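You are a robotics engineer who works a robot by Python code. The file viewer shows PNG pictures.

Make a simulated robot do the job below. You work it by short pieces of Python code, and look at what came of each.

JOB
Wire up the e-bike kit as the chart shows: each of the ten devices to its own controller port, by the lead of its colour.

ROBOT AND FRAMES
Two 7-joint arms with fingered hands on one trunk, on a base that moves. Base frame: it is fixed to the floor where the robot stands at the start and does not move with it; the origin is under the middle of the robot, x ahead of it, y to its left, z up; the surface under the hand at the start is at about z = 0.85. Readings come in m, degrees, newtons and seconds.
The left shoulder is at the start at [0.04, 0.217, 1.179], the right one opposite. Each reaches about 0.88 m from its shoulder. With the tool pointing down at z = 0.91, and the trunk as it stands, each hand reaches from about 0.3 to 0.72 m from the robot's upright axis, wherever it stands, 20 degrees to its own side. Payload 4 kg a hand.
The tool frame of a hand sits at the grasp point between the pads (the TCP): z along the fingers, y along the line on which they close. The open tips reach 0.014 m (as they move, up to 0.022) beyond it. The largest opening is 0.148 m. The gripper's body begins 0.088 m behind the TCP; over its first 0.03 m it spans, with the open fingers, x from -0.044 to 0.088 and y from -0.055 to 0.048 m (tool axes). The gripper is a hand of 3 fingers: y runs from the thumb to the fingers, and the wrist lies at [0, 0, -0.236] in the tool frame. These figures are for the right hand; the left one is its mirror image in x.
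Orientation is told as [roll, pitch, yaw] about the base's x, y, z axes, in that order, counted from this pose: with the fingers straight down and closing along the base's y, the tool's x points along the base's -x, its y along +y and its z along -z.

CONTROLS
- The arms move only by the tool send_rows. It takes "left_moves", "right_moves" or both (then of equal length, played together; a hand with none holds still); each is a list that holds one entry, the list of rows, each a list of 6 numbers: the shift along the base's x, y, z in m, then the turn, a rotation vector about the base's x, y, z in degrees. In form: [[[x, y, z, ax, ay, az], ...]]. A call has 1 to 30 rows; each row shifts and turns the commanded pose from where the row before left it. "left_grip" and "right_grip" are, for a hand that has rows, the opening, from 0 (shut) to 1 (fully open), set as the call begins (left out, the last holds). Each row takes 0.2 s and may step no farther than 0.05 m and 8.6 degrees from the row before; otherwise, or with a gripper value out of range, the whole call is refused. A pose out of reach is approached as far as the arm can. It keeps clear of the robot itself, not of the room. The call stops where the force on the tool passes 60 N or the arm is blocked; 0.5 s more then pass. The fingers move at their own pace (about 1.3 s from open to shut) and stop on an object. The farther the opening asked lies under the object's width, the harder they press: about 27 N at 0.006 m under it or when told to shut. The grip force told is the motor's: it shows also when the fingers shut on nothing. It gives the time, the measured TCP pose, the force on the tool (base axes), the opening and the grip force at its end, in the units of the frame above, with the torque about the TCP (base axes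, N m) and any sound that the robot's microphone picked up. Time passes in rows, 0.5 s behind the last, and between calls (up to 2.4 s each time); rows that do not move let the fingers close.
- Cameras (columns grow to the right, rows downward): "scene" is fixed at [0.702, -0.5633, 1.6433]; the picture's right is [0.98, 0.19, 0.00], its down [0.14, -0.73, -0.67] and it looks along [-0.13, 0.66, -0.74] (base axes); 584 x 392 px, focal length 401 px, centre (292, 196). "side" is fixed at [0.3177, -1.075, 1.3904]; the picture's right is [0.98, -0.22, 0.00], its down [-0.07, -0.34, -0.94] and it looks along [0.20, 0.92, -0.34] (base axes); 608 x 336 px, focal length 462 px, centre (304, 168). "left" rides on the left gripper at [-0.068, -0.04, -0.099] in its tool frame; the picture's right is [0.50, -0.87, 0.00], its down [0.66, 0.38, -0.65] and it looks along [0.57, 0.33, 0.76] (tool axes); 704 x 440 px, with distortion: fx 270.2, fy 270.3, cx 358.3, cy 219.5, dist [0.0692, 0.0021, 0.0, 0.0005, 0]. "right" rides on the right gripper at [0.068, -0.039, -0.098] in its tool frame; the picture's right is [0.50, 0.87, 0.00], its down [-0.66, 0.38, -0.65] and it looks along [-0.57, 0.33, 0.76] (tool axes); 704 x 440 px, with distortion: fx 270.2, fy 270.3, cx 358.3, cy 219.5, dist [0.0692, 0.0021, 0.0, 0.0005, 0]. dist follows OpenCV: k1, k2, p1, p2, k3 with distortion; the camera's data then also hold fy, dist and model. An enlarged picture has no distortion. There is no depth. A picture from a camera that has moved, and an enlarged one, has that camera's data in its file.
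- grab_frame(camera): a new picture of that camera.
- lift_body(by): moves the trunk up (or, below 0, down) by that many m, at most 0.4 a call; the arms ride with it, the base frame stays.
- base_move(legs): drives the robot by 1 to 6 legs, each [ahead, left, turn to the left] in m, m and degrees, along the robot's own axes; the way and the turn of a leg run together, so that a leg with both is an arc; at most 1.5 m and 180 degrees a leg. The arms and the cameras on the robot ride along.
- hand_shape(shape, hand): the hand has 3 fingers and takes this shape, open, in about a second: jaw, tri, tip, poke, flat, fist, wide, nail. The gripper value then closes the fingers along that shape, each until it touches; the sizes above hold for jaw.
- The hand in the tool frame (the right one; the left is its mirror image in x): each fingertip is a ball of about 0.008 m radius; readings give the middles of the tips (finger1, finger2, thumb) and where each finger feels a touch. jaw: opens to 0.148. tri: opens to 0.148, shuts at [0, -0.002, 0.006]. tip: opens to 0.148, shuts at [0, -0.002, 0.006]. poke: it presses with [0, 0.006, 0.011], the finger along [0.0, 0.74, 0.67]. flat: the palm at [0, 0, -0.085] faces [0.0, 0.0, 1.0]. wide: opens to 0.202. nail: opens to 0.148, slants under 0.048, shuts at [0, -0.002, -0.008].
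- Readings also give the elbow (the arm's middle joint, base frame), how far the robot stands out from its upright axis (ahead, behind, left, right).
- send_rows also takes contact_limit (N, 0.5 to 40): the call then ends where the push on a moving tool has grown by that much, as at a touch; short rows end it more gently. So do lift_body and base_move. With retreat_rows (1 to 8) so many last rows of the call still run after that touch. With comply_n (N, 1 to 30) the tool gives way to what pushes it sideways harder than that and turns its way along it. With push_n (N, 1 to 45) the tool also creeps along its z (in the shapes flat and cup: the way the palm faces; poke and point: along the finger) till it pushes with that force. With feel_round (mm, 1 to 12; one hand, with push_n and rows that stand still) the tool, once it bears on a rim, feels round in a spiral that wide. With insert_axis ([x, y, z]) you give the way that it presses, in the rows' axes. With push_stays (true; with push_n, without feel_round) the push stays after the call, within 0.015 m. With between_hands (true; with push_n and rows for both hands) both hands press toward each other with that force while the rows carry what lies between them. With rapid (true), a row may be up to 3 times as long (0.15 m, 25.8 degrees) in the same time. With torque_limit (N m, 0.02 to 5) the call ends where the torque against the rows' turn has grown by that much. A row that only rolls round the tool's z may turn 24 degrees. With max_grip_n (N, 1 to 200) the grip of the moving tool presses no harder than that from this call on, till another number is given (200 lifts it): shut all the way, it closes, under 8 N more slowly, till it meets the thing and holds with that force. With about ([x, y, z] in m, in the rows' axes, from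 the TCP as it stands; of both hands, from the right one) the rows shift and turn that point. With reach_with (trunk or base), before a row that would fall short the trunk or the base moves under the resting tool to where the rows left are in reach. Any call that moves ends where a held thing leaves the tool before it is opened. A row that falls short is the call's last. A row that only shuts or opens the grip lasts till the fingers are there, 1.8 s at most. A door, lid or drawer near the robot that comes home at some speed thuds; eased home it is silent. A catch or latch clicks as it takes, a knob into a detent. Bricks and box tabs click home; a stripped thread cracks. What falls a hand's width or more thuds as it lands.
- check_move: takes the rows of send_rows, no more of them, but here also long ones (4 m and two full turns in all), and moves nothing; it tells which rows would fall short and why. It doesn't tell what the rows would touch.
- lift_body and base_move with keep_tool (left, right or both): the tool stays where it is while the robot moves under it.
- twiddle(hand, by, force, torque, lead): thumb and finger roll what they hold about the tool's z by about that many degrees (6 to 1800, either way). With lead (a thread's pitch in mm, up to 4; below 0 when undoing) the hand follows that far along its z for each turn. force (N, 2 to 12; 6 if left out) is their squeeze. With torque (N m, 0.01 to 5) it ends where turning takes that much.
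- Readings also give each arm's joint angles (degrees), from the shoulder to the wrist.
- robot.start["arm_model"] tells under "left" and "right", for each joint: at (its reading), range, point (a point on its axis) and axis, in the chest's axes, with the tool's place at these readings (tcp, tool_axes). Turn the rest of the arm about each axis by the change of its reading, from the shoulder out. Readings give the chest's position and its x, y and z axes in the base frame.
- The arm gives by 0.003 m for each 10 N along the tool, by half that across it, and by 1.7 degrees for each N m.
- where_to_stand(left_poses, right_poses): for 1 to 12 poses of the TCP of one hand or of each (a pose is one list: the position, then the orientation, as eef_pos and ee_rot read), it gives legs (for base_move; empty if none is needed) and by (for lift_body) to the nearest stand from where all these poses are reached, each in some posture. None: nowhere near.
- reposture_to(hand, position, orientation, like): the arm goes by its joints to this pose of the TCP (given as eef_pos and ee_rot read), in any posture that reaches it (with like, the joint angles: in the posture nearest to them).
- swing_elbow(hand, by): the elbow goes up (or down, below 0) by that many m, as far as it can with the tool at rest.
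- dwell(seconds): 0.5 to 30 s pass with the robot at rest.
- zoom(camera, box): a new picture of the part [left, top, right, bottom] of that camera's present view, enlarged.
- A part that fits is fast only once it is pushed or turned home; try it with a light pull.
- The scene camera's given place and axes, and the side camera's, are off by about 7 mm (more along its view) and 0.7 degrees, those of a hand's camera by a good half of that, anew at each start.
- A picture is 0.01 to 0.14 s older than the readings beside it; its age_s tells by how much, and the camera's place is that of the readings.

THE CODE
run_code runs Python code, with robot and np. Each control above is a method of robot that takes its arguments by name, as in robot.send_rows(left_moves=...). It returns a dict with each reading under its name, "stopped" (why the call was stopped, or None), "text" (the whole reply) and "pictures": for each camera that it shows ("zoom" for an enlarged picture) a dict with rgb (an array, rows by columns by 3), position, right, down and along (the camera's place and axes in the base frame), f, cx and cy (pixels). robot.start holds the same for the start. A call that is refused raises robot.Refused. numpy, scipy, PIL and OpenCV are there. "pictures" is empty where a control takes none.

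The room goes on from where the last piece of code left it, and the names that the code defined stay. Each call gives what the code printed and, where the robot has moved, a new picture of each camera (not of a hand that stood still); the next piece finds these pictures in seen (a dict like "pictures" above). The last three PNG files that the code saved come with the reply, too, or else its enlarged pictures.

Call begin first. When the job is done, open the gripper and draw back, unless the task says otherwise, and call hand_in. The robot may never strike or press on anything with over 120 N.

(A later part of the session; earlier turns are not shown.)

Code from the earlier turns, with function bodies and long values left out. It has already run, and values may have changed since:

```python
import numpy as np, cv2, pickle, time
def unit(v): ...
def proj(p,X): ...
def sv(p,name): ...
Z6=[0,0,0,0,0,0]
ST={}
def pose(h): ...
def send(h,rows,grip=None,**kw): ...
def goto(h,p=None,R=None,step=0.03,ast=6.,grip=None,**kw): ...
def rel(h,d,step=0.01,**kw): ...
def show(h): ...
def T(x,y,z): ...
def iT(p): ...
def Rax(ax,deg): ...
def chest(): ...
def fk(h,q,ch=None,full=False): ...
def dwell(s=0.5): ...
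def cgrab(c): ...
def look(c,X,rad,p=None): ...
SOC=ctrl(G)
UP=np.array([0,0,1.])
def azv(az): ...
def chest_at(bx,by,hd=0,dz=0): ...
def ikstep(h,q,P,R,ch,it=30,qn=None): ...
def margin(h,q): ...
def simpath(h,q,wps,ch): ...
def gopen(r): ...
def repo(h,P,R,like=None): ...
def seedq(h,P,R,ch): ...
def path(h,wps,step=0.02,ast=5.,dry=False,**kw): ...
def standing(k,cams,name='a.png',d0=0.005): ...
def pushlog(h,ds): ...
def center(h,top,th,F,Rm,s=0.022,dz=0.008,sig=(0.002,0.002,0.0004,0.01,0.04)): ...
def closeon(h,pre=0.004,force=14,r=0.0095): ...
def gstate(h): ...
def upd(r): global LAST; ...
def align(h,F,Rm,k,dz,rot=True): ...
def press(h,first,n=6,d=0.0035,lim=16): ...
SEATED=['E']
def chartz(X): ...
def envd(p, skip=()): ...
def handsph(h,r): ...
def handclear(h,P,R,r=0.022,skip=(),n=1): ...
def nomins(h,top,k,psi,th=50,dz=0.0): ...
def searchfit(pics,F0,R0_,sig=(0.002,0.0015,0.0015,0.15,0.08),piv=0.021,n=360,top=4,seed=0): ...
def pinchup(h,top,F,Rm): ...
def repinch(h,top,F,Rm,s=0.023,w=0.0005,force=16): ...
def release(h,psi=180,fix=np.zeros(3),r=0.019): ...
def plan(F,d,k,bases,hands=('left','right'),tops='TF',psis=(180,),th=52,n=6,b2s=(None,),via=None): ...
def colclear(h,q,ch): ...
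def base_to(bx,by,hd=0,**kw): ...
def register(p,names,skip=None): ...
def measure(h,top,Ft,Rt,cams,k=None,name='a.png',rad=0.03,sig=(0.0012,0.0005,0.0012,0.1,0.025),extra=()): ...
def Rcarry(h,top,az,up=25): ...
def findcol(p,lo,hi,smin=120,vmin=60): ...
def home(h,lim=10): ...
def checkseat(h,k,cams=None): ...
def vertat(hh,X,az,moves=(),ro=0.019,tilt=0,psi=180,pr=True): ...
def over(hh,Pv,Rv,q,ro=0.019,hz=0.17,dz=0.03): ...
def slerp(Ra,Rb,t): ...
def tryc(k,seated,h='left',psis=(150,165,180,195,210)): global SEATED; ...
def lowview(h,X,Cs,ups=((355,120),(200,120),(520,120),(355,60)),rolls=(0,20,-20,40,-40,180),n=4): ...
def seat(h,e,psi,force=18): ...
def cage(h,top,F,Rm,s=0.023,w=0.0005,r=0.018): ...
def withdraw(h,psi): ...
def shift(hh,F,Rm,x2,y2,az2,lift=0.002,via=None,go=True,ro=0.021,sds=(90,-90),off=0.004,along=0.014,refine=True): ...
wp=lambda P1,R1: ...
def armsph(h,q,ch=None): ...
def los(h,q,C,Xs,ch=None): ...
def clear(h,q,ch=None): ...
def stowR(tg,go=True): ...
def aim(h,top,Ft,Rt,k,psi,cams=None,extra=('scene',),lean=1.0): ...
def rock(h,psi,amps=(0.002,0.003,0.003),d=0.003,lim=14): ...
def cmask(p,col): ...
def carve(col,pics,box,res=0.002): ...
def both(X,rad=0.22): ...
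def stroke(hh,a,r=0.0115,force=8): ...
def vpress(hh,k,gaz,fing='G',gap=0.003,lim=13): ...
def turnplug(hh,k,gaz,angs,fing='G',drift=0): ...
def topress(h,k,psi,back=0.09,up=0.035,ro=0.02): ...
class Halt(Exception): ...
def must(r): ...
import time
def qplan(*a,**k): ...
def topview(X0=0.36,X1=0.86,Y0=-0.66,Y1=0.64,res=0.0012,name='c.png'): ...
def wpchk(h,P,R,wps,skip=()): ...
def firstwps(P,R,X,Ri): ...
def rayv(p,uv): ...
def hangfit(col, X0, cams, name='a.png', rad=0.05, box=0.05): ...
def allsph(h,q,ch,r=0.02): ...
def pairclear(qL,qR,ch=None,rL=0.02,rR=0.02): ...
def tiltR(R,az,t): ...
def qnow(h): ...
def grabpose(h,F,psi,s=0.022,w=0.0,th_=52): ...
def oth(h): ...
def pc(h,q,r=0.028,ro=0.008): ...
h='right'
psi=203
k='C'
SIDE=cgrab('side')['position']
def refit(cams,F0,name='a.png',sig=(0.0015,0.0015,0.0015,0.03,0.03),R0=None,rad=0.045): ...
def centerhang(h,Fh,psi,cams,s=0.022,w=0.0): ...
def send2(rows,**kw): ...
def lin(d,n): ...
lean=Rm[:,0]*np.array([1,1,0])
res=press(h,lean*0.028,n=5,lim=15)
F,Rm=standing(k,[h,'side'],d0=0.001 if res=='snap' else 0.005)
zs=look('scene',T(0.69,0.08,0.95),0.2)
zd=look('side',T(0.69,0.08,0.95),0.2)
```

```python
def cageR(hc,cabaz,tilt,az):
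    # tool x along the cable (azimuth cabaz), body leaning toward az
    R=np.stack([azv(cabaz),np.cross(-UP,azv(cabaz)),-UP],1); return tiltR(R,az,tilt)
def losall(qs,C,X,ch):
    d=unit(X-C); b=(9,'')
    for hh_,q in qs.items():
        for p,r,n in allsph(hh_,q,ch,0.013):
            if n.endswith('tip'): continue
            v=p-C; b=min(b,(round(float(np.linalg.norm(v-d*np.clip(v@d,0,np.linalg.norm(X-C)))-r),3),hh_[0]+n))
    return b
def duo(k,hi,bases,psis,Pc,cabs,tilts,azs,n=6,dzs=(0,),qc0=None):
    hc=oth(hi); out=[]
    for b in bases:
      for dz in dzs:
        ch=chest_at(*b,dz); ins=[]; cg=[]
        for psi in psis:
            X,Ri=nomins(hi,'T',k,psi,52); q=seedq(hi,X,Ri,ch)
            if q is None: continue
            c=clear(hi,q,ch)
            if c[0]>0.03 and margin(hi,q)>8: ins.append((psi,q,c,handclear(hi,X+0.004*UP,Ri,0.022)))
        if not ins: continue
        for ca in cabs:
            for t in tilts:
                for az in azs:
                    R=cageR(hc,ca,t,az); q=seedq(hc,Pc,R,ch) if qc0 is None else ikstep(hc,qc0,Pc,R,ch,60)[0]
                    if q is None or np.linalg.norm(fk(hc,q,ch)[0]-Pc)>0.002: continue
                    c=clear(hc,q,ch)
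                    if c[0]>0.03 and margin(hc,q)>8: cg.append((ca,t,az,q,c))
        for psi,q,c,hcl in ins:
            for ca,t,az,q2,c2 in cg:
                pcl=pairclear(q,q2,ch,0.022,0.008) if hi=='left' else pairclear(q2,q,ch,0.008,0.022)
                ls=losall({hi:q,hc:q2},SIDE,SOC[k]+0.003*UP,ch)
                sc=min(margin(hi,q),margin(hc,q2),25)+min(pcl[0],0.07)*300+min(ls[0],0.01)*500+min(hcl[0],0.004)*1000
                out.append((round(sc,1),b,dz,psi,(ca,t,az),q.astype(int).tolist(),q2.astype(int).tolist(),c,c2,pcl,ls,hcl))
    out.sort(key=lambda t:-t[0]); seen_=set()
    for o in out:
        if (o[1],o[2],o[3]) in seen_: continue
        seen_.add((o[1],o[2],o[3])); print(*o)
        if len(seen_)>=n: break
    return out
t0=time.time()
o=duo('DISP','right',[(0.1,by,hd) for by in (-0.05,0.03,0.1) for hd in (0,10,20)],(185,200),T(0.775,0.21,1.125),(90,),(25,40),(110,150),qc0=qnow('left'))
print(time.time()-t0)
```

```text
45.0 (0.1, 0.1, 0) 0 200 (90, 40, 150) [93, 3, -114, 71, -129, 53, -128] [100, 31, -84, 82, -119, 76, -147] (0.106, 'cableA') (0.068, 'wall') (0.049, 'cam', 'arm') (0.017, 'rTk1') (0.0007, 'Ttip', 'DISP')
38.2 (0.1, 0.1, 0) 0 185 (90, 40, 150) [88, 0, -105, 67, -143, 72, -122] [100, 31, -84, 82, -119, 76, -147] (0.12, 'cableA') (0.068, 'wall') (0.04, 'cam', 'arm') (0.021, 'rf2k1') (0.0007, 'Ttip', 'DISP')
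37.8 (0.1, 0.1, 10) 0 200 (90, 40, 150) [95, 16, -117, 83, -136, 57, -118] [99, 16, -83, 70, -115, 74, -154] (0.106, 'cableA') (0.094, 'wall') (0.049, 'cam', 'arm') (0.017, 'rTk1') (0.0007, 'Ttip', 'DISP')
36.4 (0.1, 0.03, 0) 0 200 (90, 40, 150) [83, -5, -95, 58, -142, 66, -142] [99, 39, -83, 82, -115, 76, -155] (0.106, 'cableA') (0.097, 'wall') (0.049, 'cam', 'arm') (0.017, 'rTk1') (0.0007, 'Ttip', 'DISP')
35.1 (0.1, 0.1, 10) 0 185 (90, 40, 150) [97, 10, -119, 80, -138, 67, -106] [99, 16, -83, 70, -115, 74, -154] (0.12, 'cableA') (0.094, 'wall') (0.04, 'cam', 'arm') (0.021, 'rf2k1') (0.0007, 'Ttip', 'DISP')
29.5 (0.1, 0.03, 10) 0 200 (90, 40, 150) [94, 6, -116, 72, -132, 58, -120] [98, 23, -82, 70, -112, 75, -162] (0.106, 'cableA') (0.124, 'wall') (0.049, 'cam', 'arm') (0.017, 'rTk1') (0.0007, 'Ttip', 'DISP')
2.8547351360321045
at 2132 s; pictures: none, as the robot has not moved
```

```python
for ca in (150,175):
    print(ca); o=duo('DISP','right',[(0.1,by,hd) for by in (0.05,0.12) for hd in (0,8)],(190,200),SOC['DISP']-0.045*azv(ca)+0.24*UP,(ca,),(25,40),(90,120),qc0=qnow('left'),n=3)
```

```text
150
51.7 (0.1, 0.12, 0) 0 190 (150, 40, 120) [94, 2, -116, 72, -133, 59, -117] [96, 10, -73, 39, -103, 85, -116] (0.115, 'cableA') (0.176, 'wall') (0.097, 'Tk2', 'arm') (0.022, 'rTk1') (0.0007, 'Ttip', 'DISP')
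51.7 (0.1, 0.12, 0) 0 200 (150, 40, 120) [93, 6, -114, 74, -130, 52, -127] [96, 10, -73, 39, -103, 85, -116] (0.106, 'cableA') (0.176, 'wall') (0.092, 'Tk2', 'arm') (0.017, 'rTk1') (0.0007, 'Ttip', 'DISP')
47.3 (0.1, 0.05, 0) 0 200 (150, 40, 120) [86, -2, -101, 62, -137, 63, -137] [96, 17, -74, 41, -101, 88, -122] (0.106, 'cableA') (0.19, 'back') (0.092, 'Tk2', 'arm') (0.017, 'rTk1') (0.0007, 'Ttip', 'DISP')
175
51.7 (0.1, 0.12, 0) 0 190 (175, 40, 120) [94, 2, -116, 72, -133, 59, -117] [96, 10, -73, 35, -102, 87, -95] (0.115, 'cableA') (0.174, 'wall') (0.094, 'f1k2', 'arm') (0.022, 'rTk1') (0.0007, 'Ttip', 'DISP')
51.7 (0.1, 0.12, 0) 0 200 (175, 40, 120) [93, 6, -114, 74, -130, 52, -127] [96, 10, -73, 35, -102, 87, -95] (0.106, 'cableA') (0.174, 'wall') (0.1, 'f1k2', 'arm') (0.017, 'rTk1') (0.0007, 'Ttip', 'DISP')
47.3 (0.1, 0.05, 0) 0 200 (175, 40, 120) [86, -2, -101, 62, -137, 63, -137] [97, 17, -73, 36, -101, 90, -102] (0.106, 'cableA') (0.184, 'back') (0.1, 'f1k2', 'arm') (0.017, 'rTk1') (0.0007, 'Ttip', 'DISP')
at 2132 s; pictures: none, as the robot has not moved
```

```python
P,R=pose('right'); must(path('right',[(T(0.56,-0.25,1.12),R)],step=0.03))
CT=SOC['C']+0.044*UP
R3=cageR('left',143,20,120)
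wps=[(T(0.68,0.06,1.06),slerp(pose('left')[1],R3,0.5)),(T(0.60,0.115,1.02),R3)]
print([round(np.linalg.norm(w[0]-CT),3) for w in wps])
must(path('left',wps,step=0.005,ast=3,contact_limit=2.0)); dwell()
sv(both(T(0.66,0.08,0.95),0.2),'a.png')
```

```text
sim [ 124.   47. -103.  132. -122.   77. -138.] 0.0 12 (0.362, 'table')
[np.float64(0.163), np.float64(0.218)]
sim [  93.   57.  -82.  110. -112.   95.  -99.] 0.0001 34 (0.151, 'wall')
STOPPED: stopped in row 13 (left hand): the force on the tool changed by as much as was asked; the commanded pose now lies on the row's line, as far along as the tool got
Traceback (most recent call last):
  File "code251", line 6, in <module>
    must(path('left',wps,step=0.005,ast=3,contact_limit=2.0)); dwell()
    ~~~~^^^^^^^^^^^^^^^^^^^^^^^^^^^^^^^^^^^^^^^^^^^^^^^^^^^^^
  File "code202", line 5, in must
    if not ok: raise Halt()
               ^^^^^^^^^^^^
Halt
at 2138 s; pictures: scene, right, left, side
```

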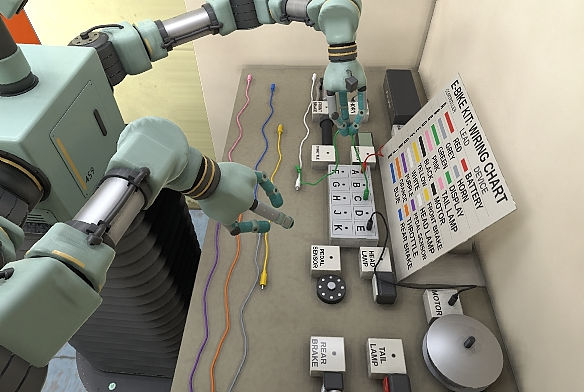

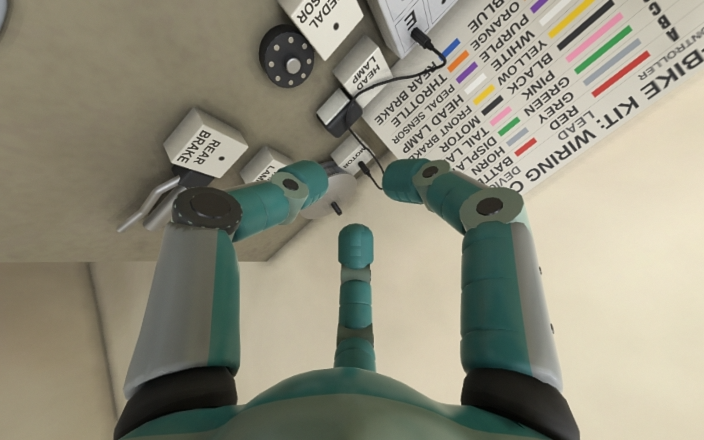

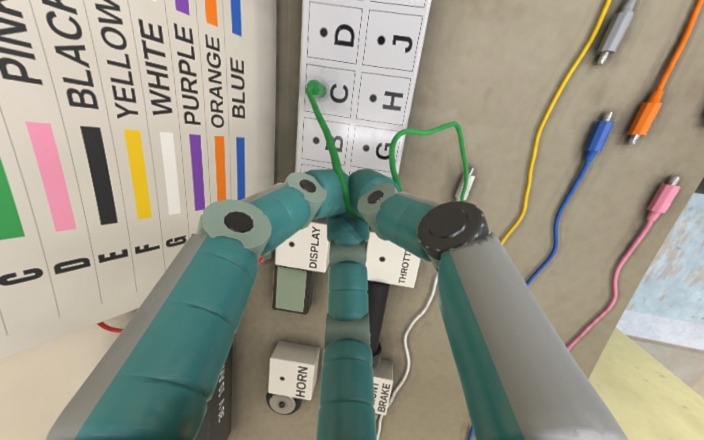

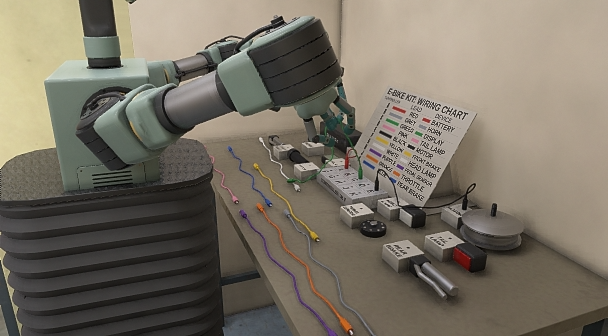

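```python
print(LAST['text'][:600] if 0 else '', iT(pose('left')[0]), iT(np.array(ST['left_force'])))
r=dwell(1.0); print(iT(np.array(r['left_mean force'])))
pl=cgrab('left'); z1=look('left',pose('left')[0],0.03,pl); z2=look('scene',pose('left')[0],0.05); z3=look('scene',SOC['C']+0.02*UP,0.05)
sv(np.hstack([z1['rgb'][:392],z2['rgb'][:392],z3['rgb'][:392,140:440]]),'a.png')
```

```text
[0.7024 0.0545 1.0606] [ 0.1522 -0.9364 -1.6   ]
[ 0.4171 -0.6146 -1.3   ]
at 2139 s; pictures: scene, side, a.png
```

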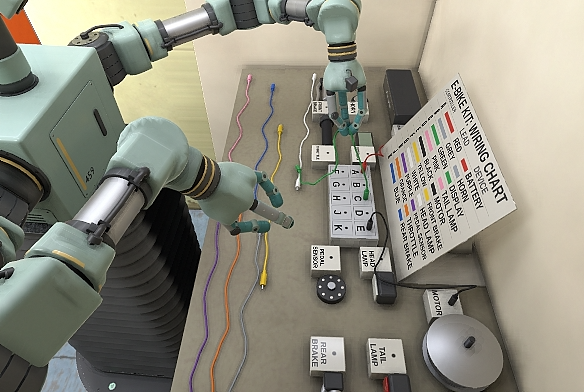

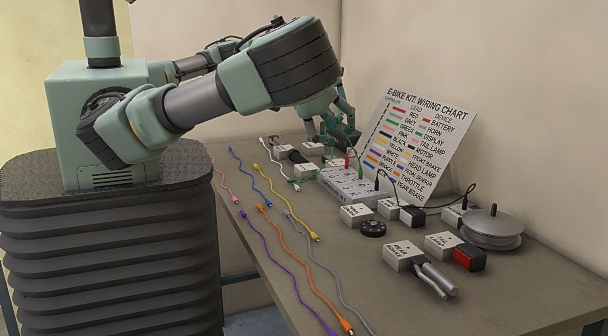

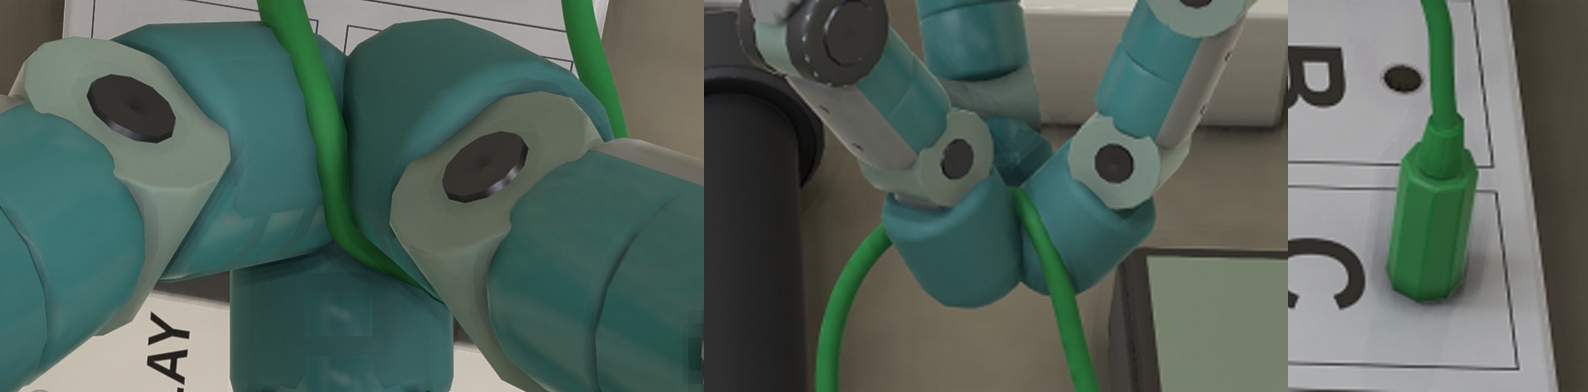

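```python
hh='left'
must(rel(hh,T(0.01,-0.01,-0.015),step=0.005))
R4=cageR(hh,110,62,200); P4=T(0.715,0.055,1.035); print(np.linalg.norm(P4-CT))
P5=T(0.665,0.235,1.05); print(np.linalg.norm(P5-CT))
o,w,mm,_=simpath(hh,qnow(hh),[(P4,R4),(P5,R4)],chest()); print([x.round(0) for x in o[::max(1,len(o)//4)]],o[-1].round(0),w,mm,min(pc(hh,x,0.01,0.024) for x in o))
must(path(hh,[(P4,R4)],step=0.005,ast=3.5,contact_limit=2.0)); dwell()
send(hh,[Z6]*3,grip=gopen(0.016)); dwell(1.0)
pl=cgrab('left'); z1=look('left',pose('left')[0],0.05,pl); z2=look('scene',pose('left')[0],0.12)
sv(np.hstack([z1['rgb'][:392],z2['rgb'][:392]]),'a.png')
```

```text
0.12533838963986751
0.2831152306476635
[array([ 119.,   16., -136.,  116., -163.,   97.,  -75.]), array([ 130.,   48., -146.,  133., -163.,   92.,  -84.])] [ 130.   48. -146.  133. -163.   92.  -84.] 0.0932 1 (0.12, 'arm', 'f1k2')
sim [ 119.   16. -136.  116. -163.   97.  -75.] 0.0123 1 (0.218, 'table')
at 2149 s; pictures: scene, left, side, a.png
```

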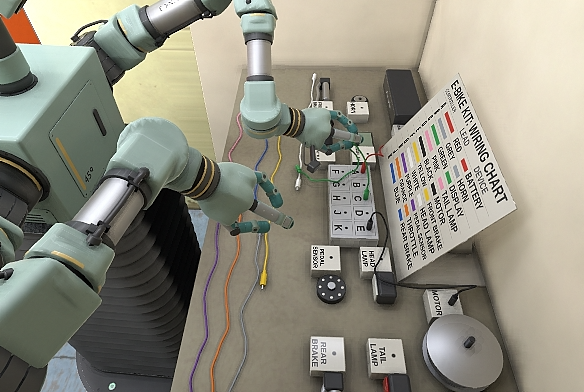

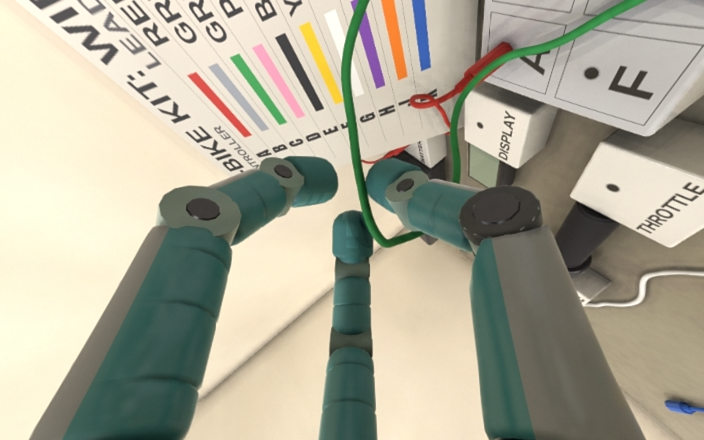

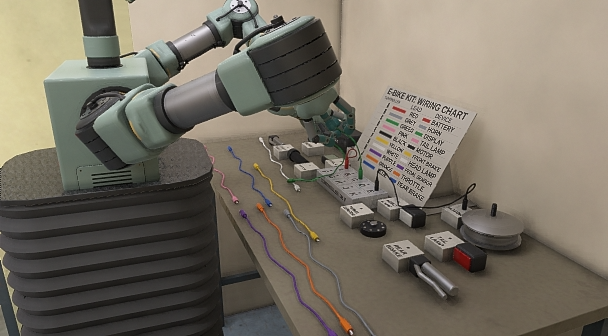

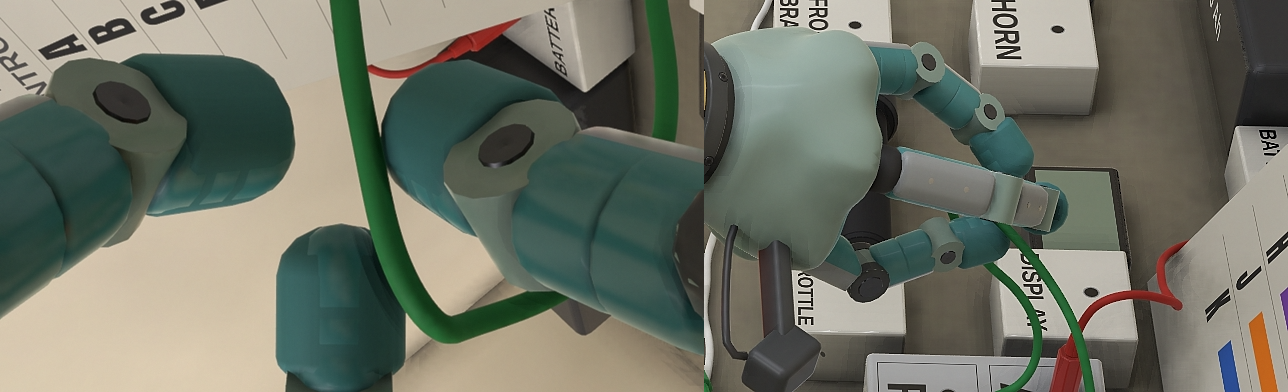

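```python
R6=cageR(hh,120,25,170); P6=T(0.67,0.06,0.985)
must(path(hh,[(P6,R6)],step=0.005,ast=3.5,contact_limit=2.0))
send(hh,[Z6]*5,grip=gopen(0.055)); dwell(1.5)
sv(both(T(0.67,0.06,0.94),0.16),'a.png')
```

```text
sim [ 111.   38. -117.  109. -122.   72.  -93.] 0.0001 7 (0.226, 'cableA')
at 2155 s; pictures: scene, left, side, a.png
```

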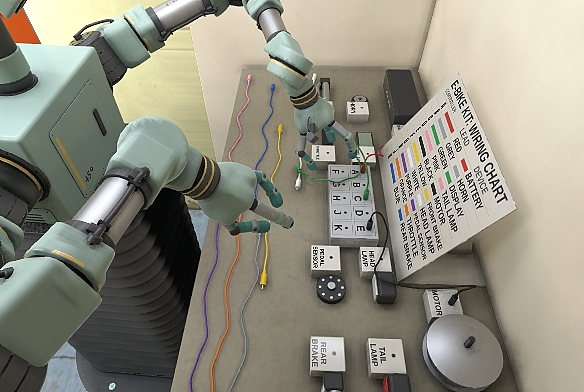

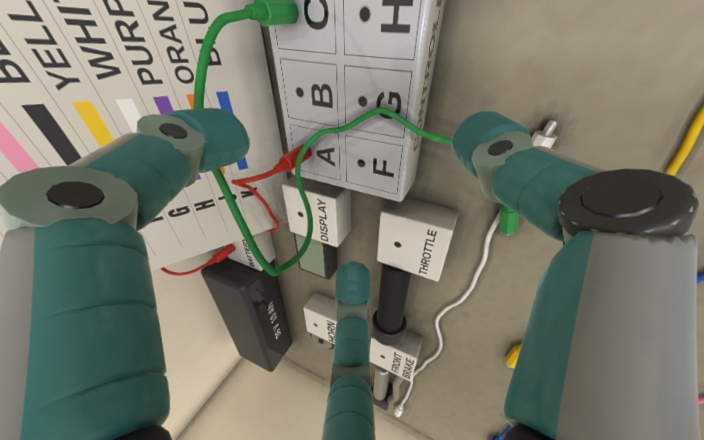

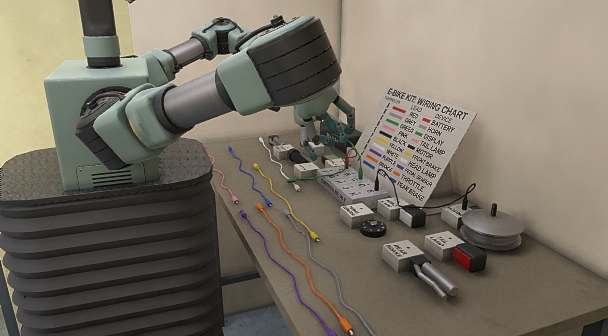

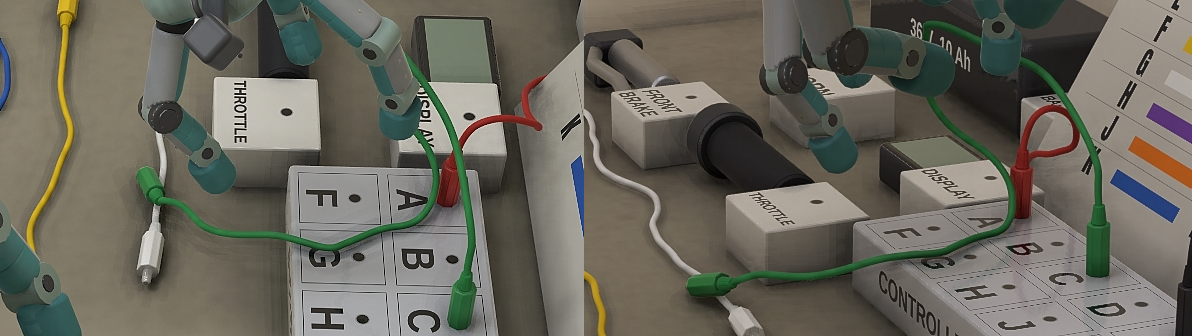

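```python
must(rel(hh,T(-0.05,0.0,0.05),step=0.008,contact_limit=2.0)); must(rel(hh,T(-0.03,0.0,0.04),step=0.015,contact_limit=2.5)); dwell(2.0)
def trace(g,start,step=0.008,n=90,d0=None):
    from scipy.spatial import cKDTree
    kd=cKDTree(g); p=g[kd.query(start)[1]]; p=g[kd.query_ball_point(p,0.007)].mean(0); pts=[p]; d=d0
    for i in range(n):
        idx=kd.query_ball_point(p,step*2.6)
        if not idx: break
        v=g[idx]-p; L=np.linalg.norm(v,axis=1); m=L>step*0.8
        if d is not None: m&=(v@d)/np.maximum(L,1e-9)>0.45
        if not m.any(): break
        w=1/(L[m]**2); dn=unit((v[m]/L[m,None]*w[:,None]).sum(0)); q=p+dn*step
        idx=kd.query_ball_point(q,0.006)
        if idx: c=g[idx].mean(0)-q; q=q+c-dn*(c@dn)
        d=unit(q-p); p=q; pts.append(p)
    pts=np.array(pts); s=np.r_[0,np.cumsum(np.linalg.norm(np.diff(pts,axis=0),axis=1))]; return pts,s
zs=look('scene',T(0.68,0.06,0.93),0.17); zd=look('side',T(0.68,0.06,0.93),0.17); pl=cgrab('left'); pr=cgrab('right')
g=carve('green',[zs,zd],[(0.55,0.82),(-0.04,0.2),(0.85,1.06)],0.0015)
pts,s=trace(g,np.array([0.61,0.085,0.865]),d0=unit(np.array([1,-0.4,0.3])))
for p_,s_ in list(zip(pts,s))[::2]: print(round(s_,3),p_.round(3))
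sv(np.hstack([zs['rgb'][28:364],zd['rgb']]),'a.png')
```

```text
0.0 [0.613 0.089 0.877]
0.016 [0.622 0.075 0.88 ]
0.032 [0.634 0.065 0.883]
0.048 [0.648 0.06  0.887]
0.064 [0.663 0.057 0.891]
0.08 [0.677 0.05  0.893]
0.096 [0.692 0.044 0.895]
0.112 [0.707 0.05  0.895]
0.128 [0.72  0.059 0.893]
0.144 [0.735 0.063 0.894]
0.16 [0.748 0.07  0.899]
0.176 [0.753 0.081 0.909]
0.192 [0.75  0.091 0.921]
0.208 [0.741 0.101 0.931]
0.224 [0.731 0.108 0.939]
0.24 [0.722 0.115 0.951]
at 2163 s; pictures: scene, left, side, a.png
```

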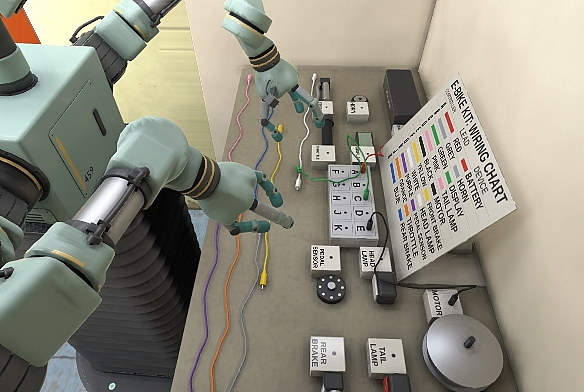

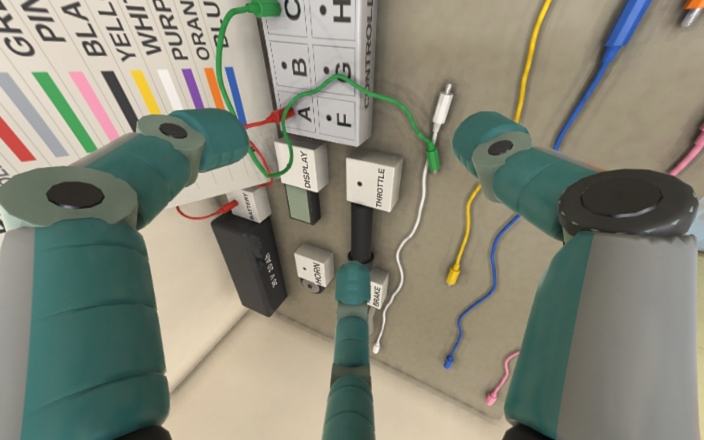

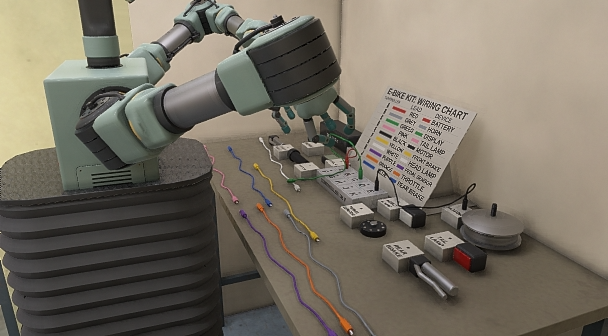

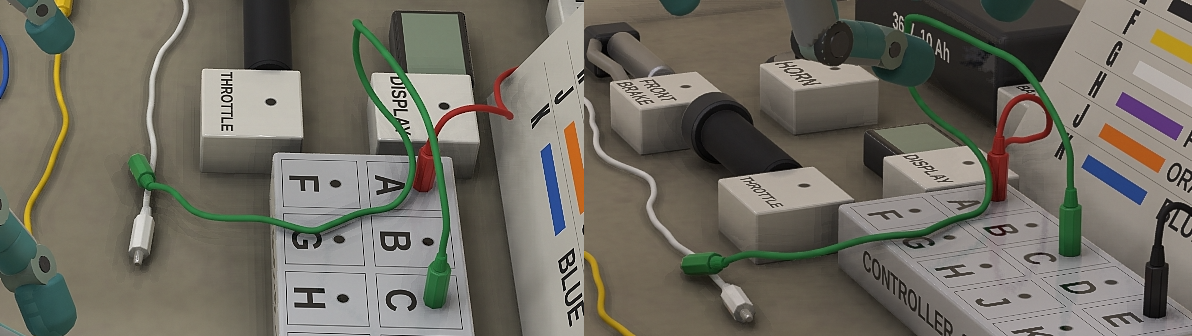

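```python
Xc=T(0.629,0.069,0.8745)
Pv,Rv,q=vertat(hh,Xc,140,moves=[T(0,0,0.1),T(-0.07,0.17,0.1),T(-0.07,0.17,0.0)],ro=0.02)
over(hh,Pv,Rv,q,ro=0.02,dz=0.035)
zs=look('scene',Xc,0.08); zd=look('side',Xc,0.08); pl=cgrab('left')
g=carve('green',[zs,zd],[(0.60,0.68),(0.03,0.11),(0.86,0.92)],0.001)
for x in (0.615,0.625,0.635,0.645): print(g[np.abs(g[:,0]-x)<0.002].mean(0).round(4))
sv(np.hstack([zs['rgb'][28:364],zd['rgb']]),'a.png')
```

```text
('F', -90, (0.0138, 'f2k1', 'ctrl')) [  82.   35.  -89.   93. -130.  105.  -42.] (0.129, 'cableA')
sim [  89.   36.  -94.   94. -123.  104.  -41.] 0.0 41 (0.154, 'cableA')
[0.615  0.0852 0.8781]
[0.624  0.0711 0.8812]
code256:6: RuntimeWarning: Mean of empty slice.
  for x in (0.615,0.625,0.635,0.645): print(g[np.abs(g[:,0]-x)<0.002].mean(0).round(4))
numpy/_core/_methods.py:136: RuntimeWarning: invalid value encountered in divide
  ret = um.true_divide(
[nan nan nan]
[0.6452 0.0607 0.8858]
at 2169 s; pictures: scene, left, side, a.png
```

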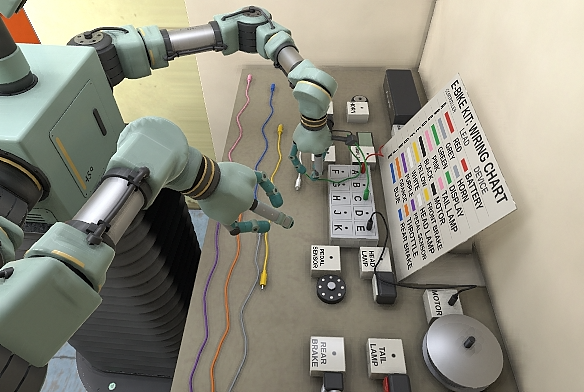

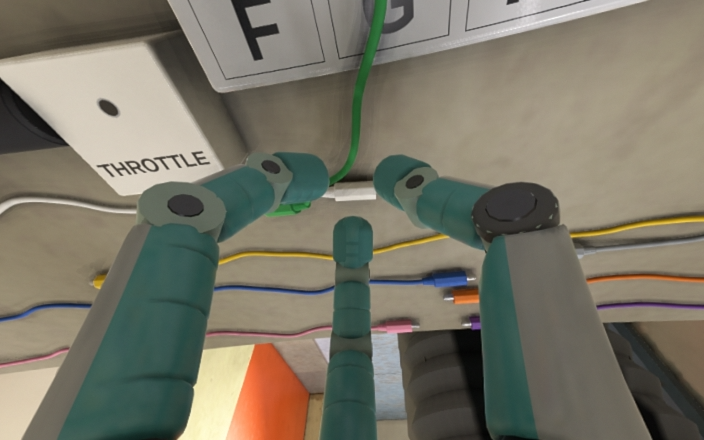

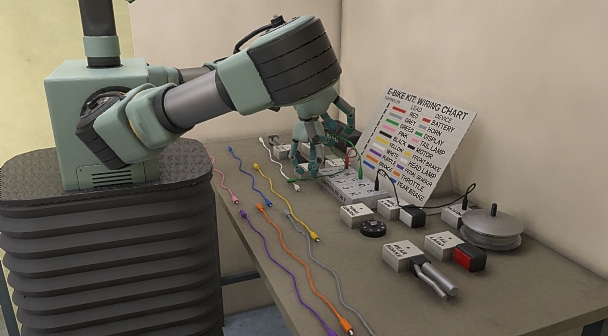

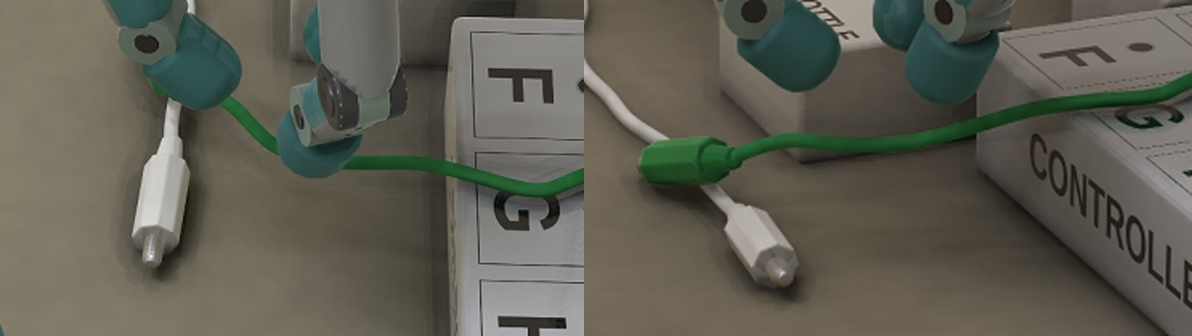

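```python
def cageon(hh,Pv,Rv):
    r=goto(hh,Pv,Rv,step=0.004,contact_limit=2.5); print('at',(iT(pose(hh)[0]-Pv)*1000).round(1))
    r=send(hh,[Z6]*5,grip=gopen(0.008),max_grip_n=5); gstate(hh)
cageon(hh,Pv,Rv)
must(path(hh,[(Pv+T(-0.01,0,0.03),Rv),(T(0.585,0.08,0.965),Rv),(T(0.555,0.15,0.965),Rv)],step=0.008,contact_limit=2.0)); dwell()
sv(both(T(0.65,0.1,0.93),0.18),'a.png')
```

```text
at [-1.2  0.2 -2.7]
2174.2 gf 4.7 gap 0.0003 [[-0.0066, 0.0046, 0.0063], [0.0058, 0.0042, 0.0068], [-0.0006, -0.0058, 0.005]] None
sim [  96.   53.  -94.  113. -121.  108.  -42.] 0.0 31 (0.159, 'cableA')
at 2183 s; pictures: scene, left, side, a.png
```

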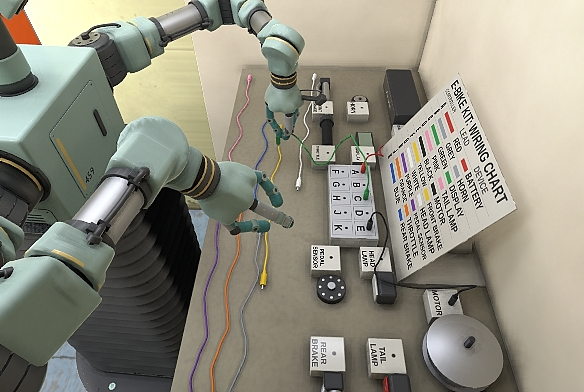

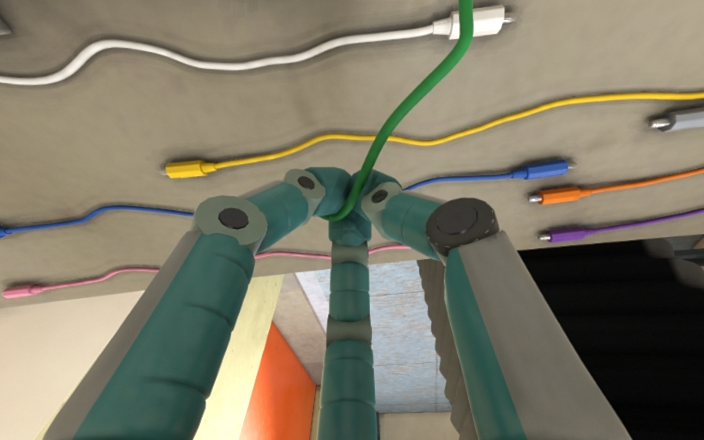

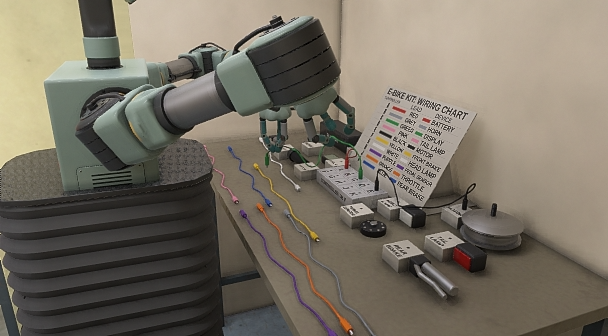

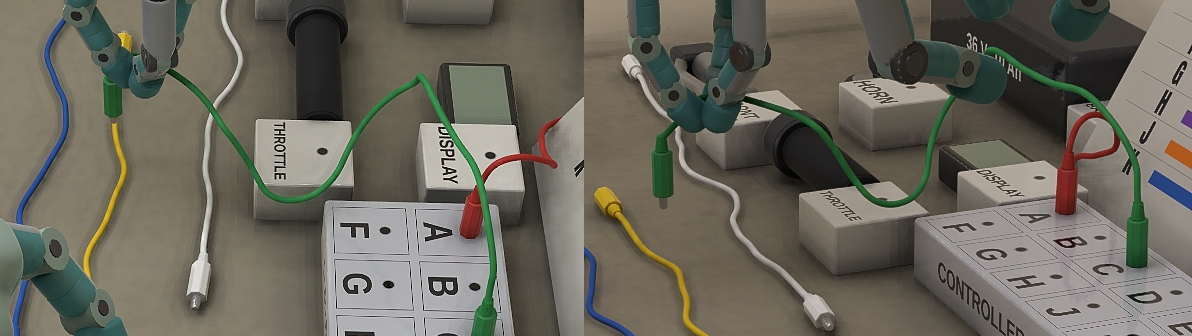

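```python
for ca in (130,160):
    print(ca); o=duo('DISP','left',[(0.1,by,hd) for by in (-0.03,0.06) for hd in (0,10)],(160,175),SOC['DISP']-0.04*azv(ca)+0.21*UP,(ca,),(30,45),(230,260),n=3)
zs=look('scene',T(0.65,0.1,0.95),0.17); zd=look('side',T(0.65,0.1,0.95),0.17)
g=carve('green',[zs,zd],[(0.5,0.82),(-0.04,0.22),(0.88,1.06)],0.0015)
pts,s=trace(g,np.array([0.575,0.135,0.965]),d0=unit(np.array([1,-0.5,-0.3])))
for p_,s_ in list(zip(pts,s))[::2]: print(round(s_,3),p_.round(3))
```

```text
130
51.4 (0.1, 0.06, 10) 0 160 (130, 45, 260) [91, 13, -111, 74, -122, 46, -146] [89, 15, -63, 41, -104, 89, 147] (0.143, 'throttle') (0.156, 'back') (0.089, 'palm', 'Tk1') (0.017, 'lf2k1') (0.0007, 'Ttip', 'DISP')
51.4 (0.1, 0.06, 10) 0 175 (130, 45, 260) [94, 8, -115, 75, -132, 55, -124] [89, 15, -63, 41, -104, 89, 147] (0.13, 'cableA') (0.156, 'back') (0.07, 'arm', 'cam') (0.019, 'lf2k1') (0.0007, 'Ttip', 'DISP')
37.4 (0.1, -0.03, 10) 0 160 (130, 45, 260) [89, 23, -106, 75, -117, 45, -159] [99, -3, -113, 12, -50, 81, 136] (0.143, 'throttle') (0.157, 'back') (0.089, 'palm', 'Tk1') (0.017, 'lf2k1') (0.0007, 'Ttip', 'DISP')
160
51.7 (0.1, 0.06, 10) 0 160 (160, 45, 260) [91, 13, -111, 74, -122, 46, -146] [92, 9, -68, 28, -98, 88, 110] (0.143, 'throttle') (0.144, 'back') (0.096, 'arm', 'f1k2') (0.017, 'lf2k1') (0.0007, 'Ttip', 'DISP')
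51.7 (0.1, 0.06, 10) 0 175 (160, 45, 260) [94, 8, -115, 75, -132, 55, -124] [92, 9, -68, 28, -98, 88, 110] (0.13, 'cableA') (0.144, 'back') (0.071, 'arm', 'cam') (0.019, 'lf2k1') (0.0007, 'Ttip', 'DISP')
48.4 (0.1, 0.06, 0) 0 160 (160, 45, 230) [94, 27, -114, 86, -130, 48, -134] [90, 2, -69, 49, -118, 71, 134] (0.132, 'wall') (0.222, 'back') (0.059, 'arm', 'cam') (0.017, 'lf2k1') (0.0007, 'Ttip', 'DISP')
0.0 [0.583 0.134 0.968]
0.016 [0.594 0.123 0.965]
0.032 [0.603 0.11  0.962]
0.048 [0.612 0.102 0.953]
0.064 [0.62  0.101 0.939]
0.08 [0.628 0.097 0.926]
0.096 [0.638 0.092 0.914]
0.112 [0.653 0.093 0.91 ]
0.128 [0.668 0.098 0.913]
0.144 [0.678 0.109 0.919]
0.16 [0.685 0.119 0.929]
0.176 [0.693 0.128 0.94 ]
0.192 [0.702 0.134 0.951]
0.208 [0.71  0.146 0.95 ]
0.224 [0.709 0.157 0.938]
0.24 [0.711 0.168 0.927]
0.256 [0.717 0.182 0.921]
0.272 [0.721 0.195 0.912]
0.288 [0.725 0.207 0.904]
0.304 [0.73  0.22  0.895]
at 2183 s; pictures: 2959_zoom.png, 2961_zoom.png
```

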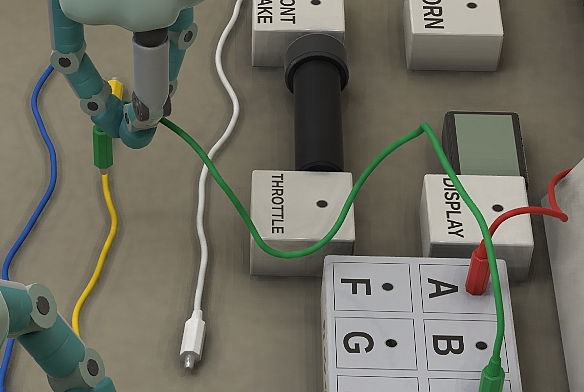

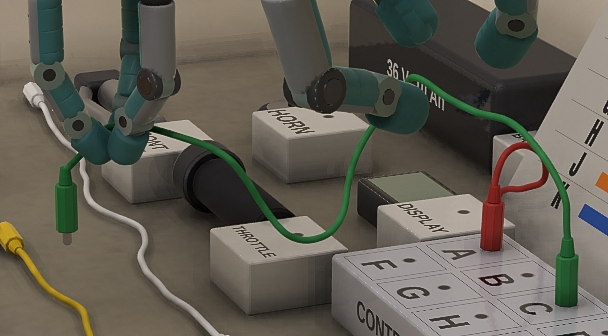

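```python
P,R=pose('left'); R7=tiltR(Rax(UP,15)@R,135,25)
must(path('left',[(T(0.515,0.225,0.975),R7)],step=0.005,ast=3,contact_limit=2.0)); dwell(1.5)
zs=look('scene',T(0.63,0.12,0.95),0.2); zd=look('side',T(0.63,0.12,0.95),0.2); pr=cgrab('right')
g=carve('green',[zs,zd],[(0.47,0.82),(-0.04,0.27),(0.88,1.06)],0.0015)
pts,s=trace(g,np.array([0.53,0.21,0.98]),d0=unit(np.array([1,-0.7,-0.2])))
for p_,s_ in list(zip(pts,s))[:30:2]: print(round(s_,3),p_.round(3))
sv(np.hstack([zs['rgb'][28:364],zd['rgb']]),'a.png')
```

```text
sim [  82.   83.  -80.  128. -113.   80.  -31.] 0.0001 16 (0.072, 'wall')
0.0 [0.537 0.22  0.986]
0.016 [0.55  0.212 0.988]
0.032 [0.56  0.2   0.992]
0.048 [0.568 0.187 0.991]
0.064 [0.577 0.177 0.982]
0.08 [0.585 0.168 0.971]
0.096 [0.589 0.155 0.962]
0.112 [0.6   0.146 0.955]
0.128 [0.614 0.141 0.951]
0.144 [0.63  0.142 0.95 ]
0.16 [0.646 0.144 0.954]
0.176 [0.66  0.147 0.959]
0.192 [0.674 0.144 0.966]
at 2190 s; pictures: scene, left, side, a.png
```

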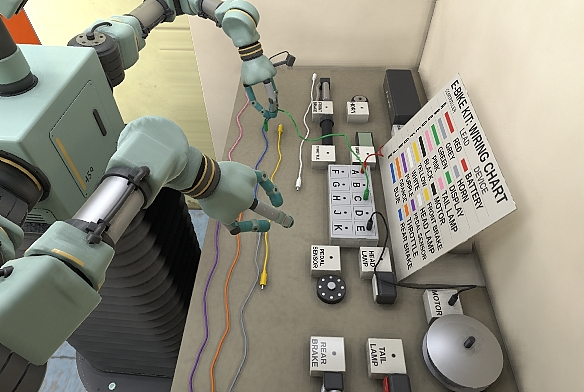

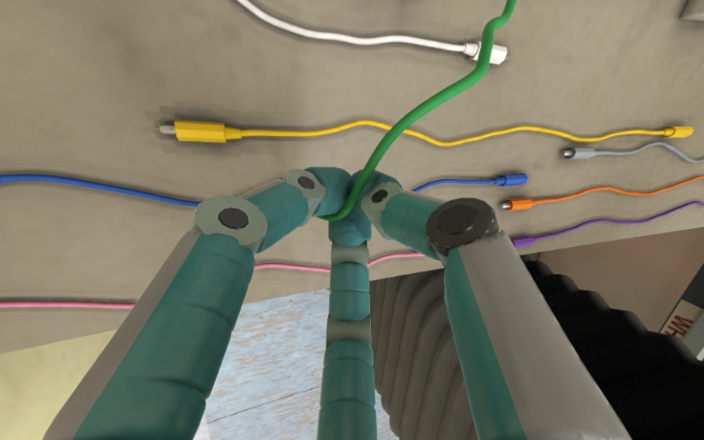

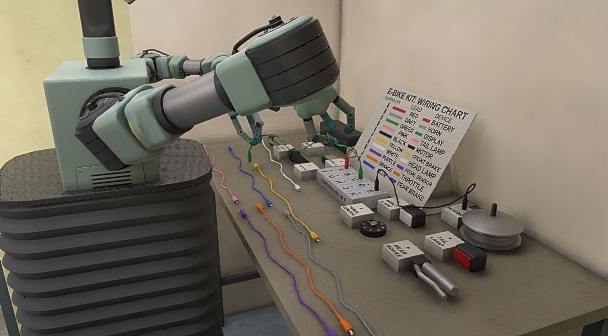

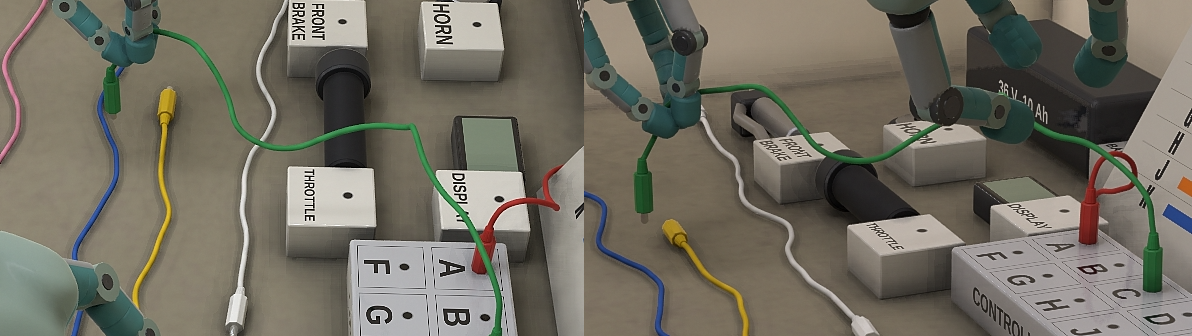

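```python
def cagepose(X,R): return X-R@np.array([0,-0.004,-0.002])
Xc=T(0.604,0.144,0.954)
for ca in (150,330):
  for t,az in ((30,255),(40,270)):
    R=cageR('right',ca,t,az); P=cagepose(Xc,R); q=seedq('right',P,R,chest())
    print(ca,t,az,None if q is None else (q.round(0),round(margin('right',q)),clear('right',q),pc('right',q,0.024),handclear('right',P,R,0.024)))
```

```text
150 30 255 (array([  73.,  -14.,  -66.,   68., -143.,   93.,  163.]), 9, (0.132, 'table'), (0.042, 'Tl2', 'f1k2'), (0.053, 'Ttip', 'THR'))
150 40 270 (array([  69.,  -11.,  -63.,   66., -129.,   85.,  159.]), 12, (0.112, 'table'), (0.053, 'Tk2', 'f1k2'), (0.0532, 'Ttip', 'THR'))
330 30 255 (array([  90.,  -10.,  -95.,   70., -108.,   65.,   -0.]), 13, (0.195, 'cableC'), (0.067, 'Tk1', 'f2k2'), (0.045, 'f1tip', 'THR'))
330 40 270 (array([ 84.,  -6., -90.,  68., -95.,  59., -11.]), 17, (0.155, 'cableC'), (0.072, 'Tk1', 'f2k1'), (0.0408, 'f1tip', 'THR'))
at 2190 s; pictures: none, as the robot has not moved
```

```python
def cageat(hc,Xc,R,back=0.05,ro=0.024,pre=T(0,-0.08,0.05)):
    P=cagepose(Xc,R); q=seedq(hc,P,R,chest()); P0=P-0.12*R[:,2]+pre; q0,e_=ikstep(hc,q,P0,R,chest())
    print(q0.round(0),clear(hc,q0),pc(hc,q0,ro)); assert clear(hc,q0)[0]>0.03 and pc(hc,q0,ro)[0]>0.05
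    send(hc,[Z6],grip=gopen(ro)); must(repo(hc,P0,R,q0))
    must(path(hc,[(P-back*R[:,2],R)],step=0.015,contact_limit=3)); dwell(); return P
Rc7=cageR('right',330,40,270)
Pc7=cageat('right',Xc,Rc7,back=0.03)
def showpt(c,X,rad=0.06,size=336):
    z=look(c,X,rad); im=np.ascontiguousarray(z['rgb']).copy(); uv=proj(z,X[None])[0]
    cv2.drawMarker(im,(int(uv[0]),int(uv[1])),(255,0,255),cv2.MARKER_CROSS,14,1); H_,W_=im.shape[:2]
    return cv2.resize(im,(int(W_*size/H_),size))
sv(np.hstack([showpt('right',Xc),showpt('left',Xc)]),'a.png')
```

```text
[ 98.  18. -84.  87. -87.  72. -15.] (0.264, 'table') (0.206, 'Tk2', 'f2tip')
sim [ 87.  -2. -89.  72. -95.  61. -10.] 0.0 21 (0.175, 'cableC')
at 2203 s; pictures: scene, right, side, a.png
```

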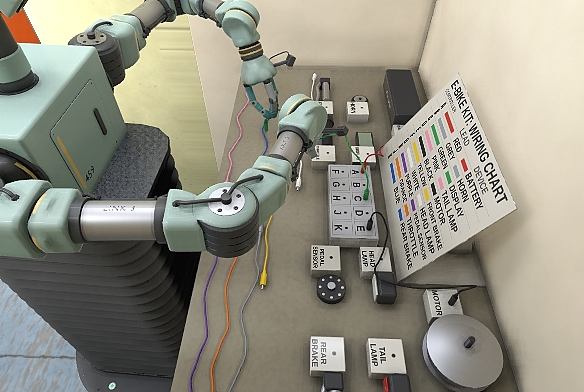

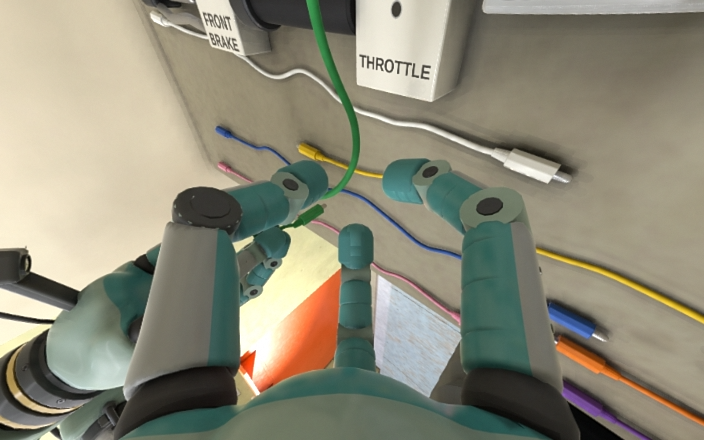

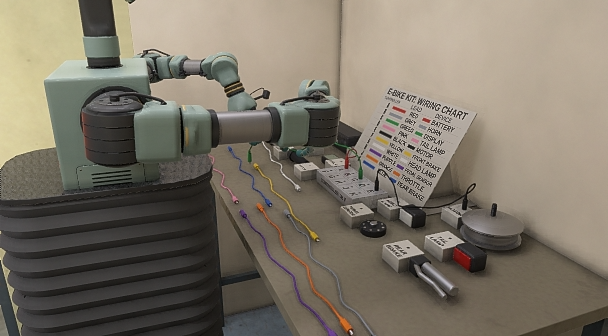

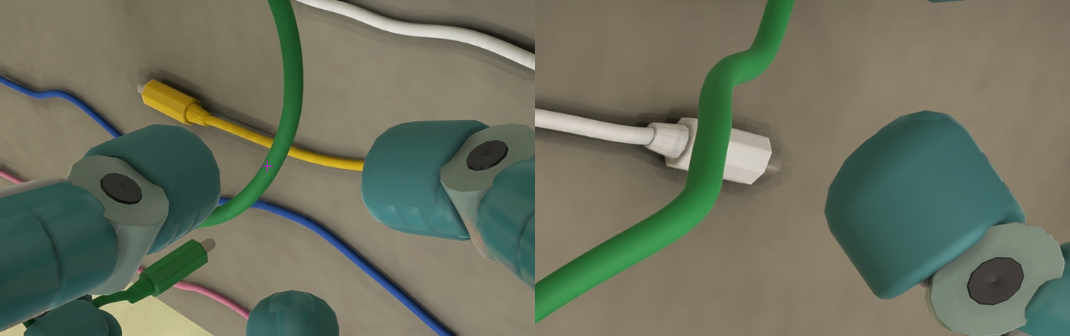

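```python
cageon('right',Pc7,Rc7)
must(rel('left',T(0.0,0.0,-0.035),step=0.006,contact_limit=2.0))
send('left',[Z6]*5,grip=gopen(0.05)); dwell(1.0)
sv(np.hstack([showpt('right',pose('right')[0],0.04),showpt('scene',T(0.55,0.19,0.93),0.12)]),'a.png')
```

```text
at [ 0.4 -0.   1. ]
2207.3 gf 5.2 gap 0.0 [[0.007, 0.0045, 0.0075], [-0.0066, 0.0057, 0.008], [0.0004, -0.0052, 0.0074]] None
at 2212 s; pictures: scene, right, left, side, a.png
```

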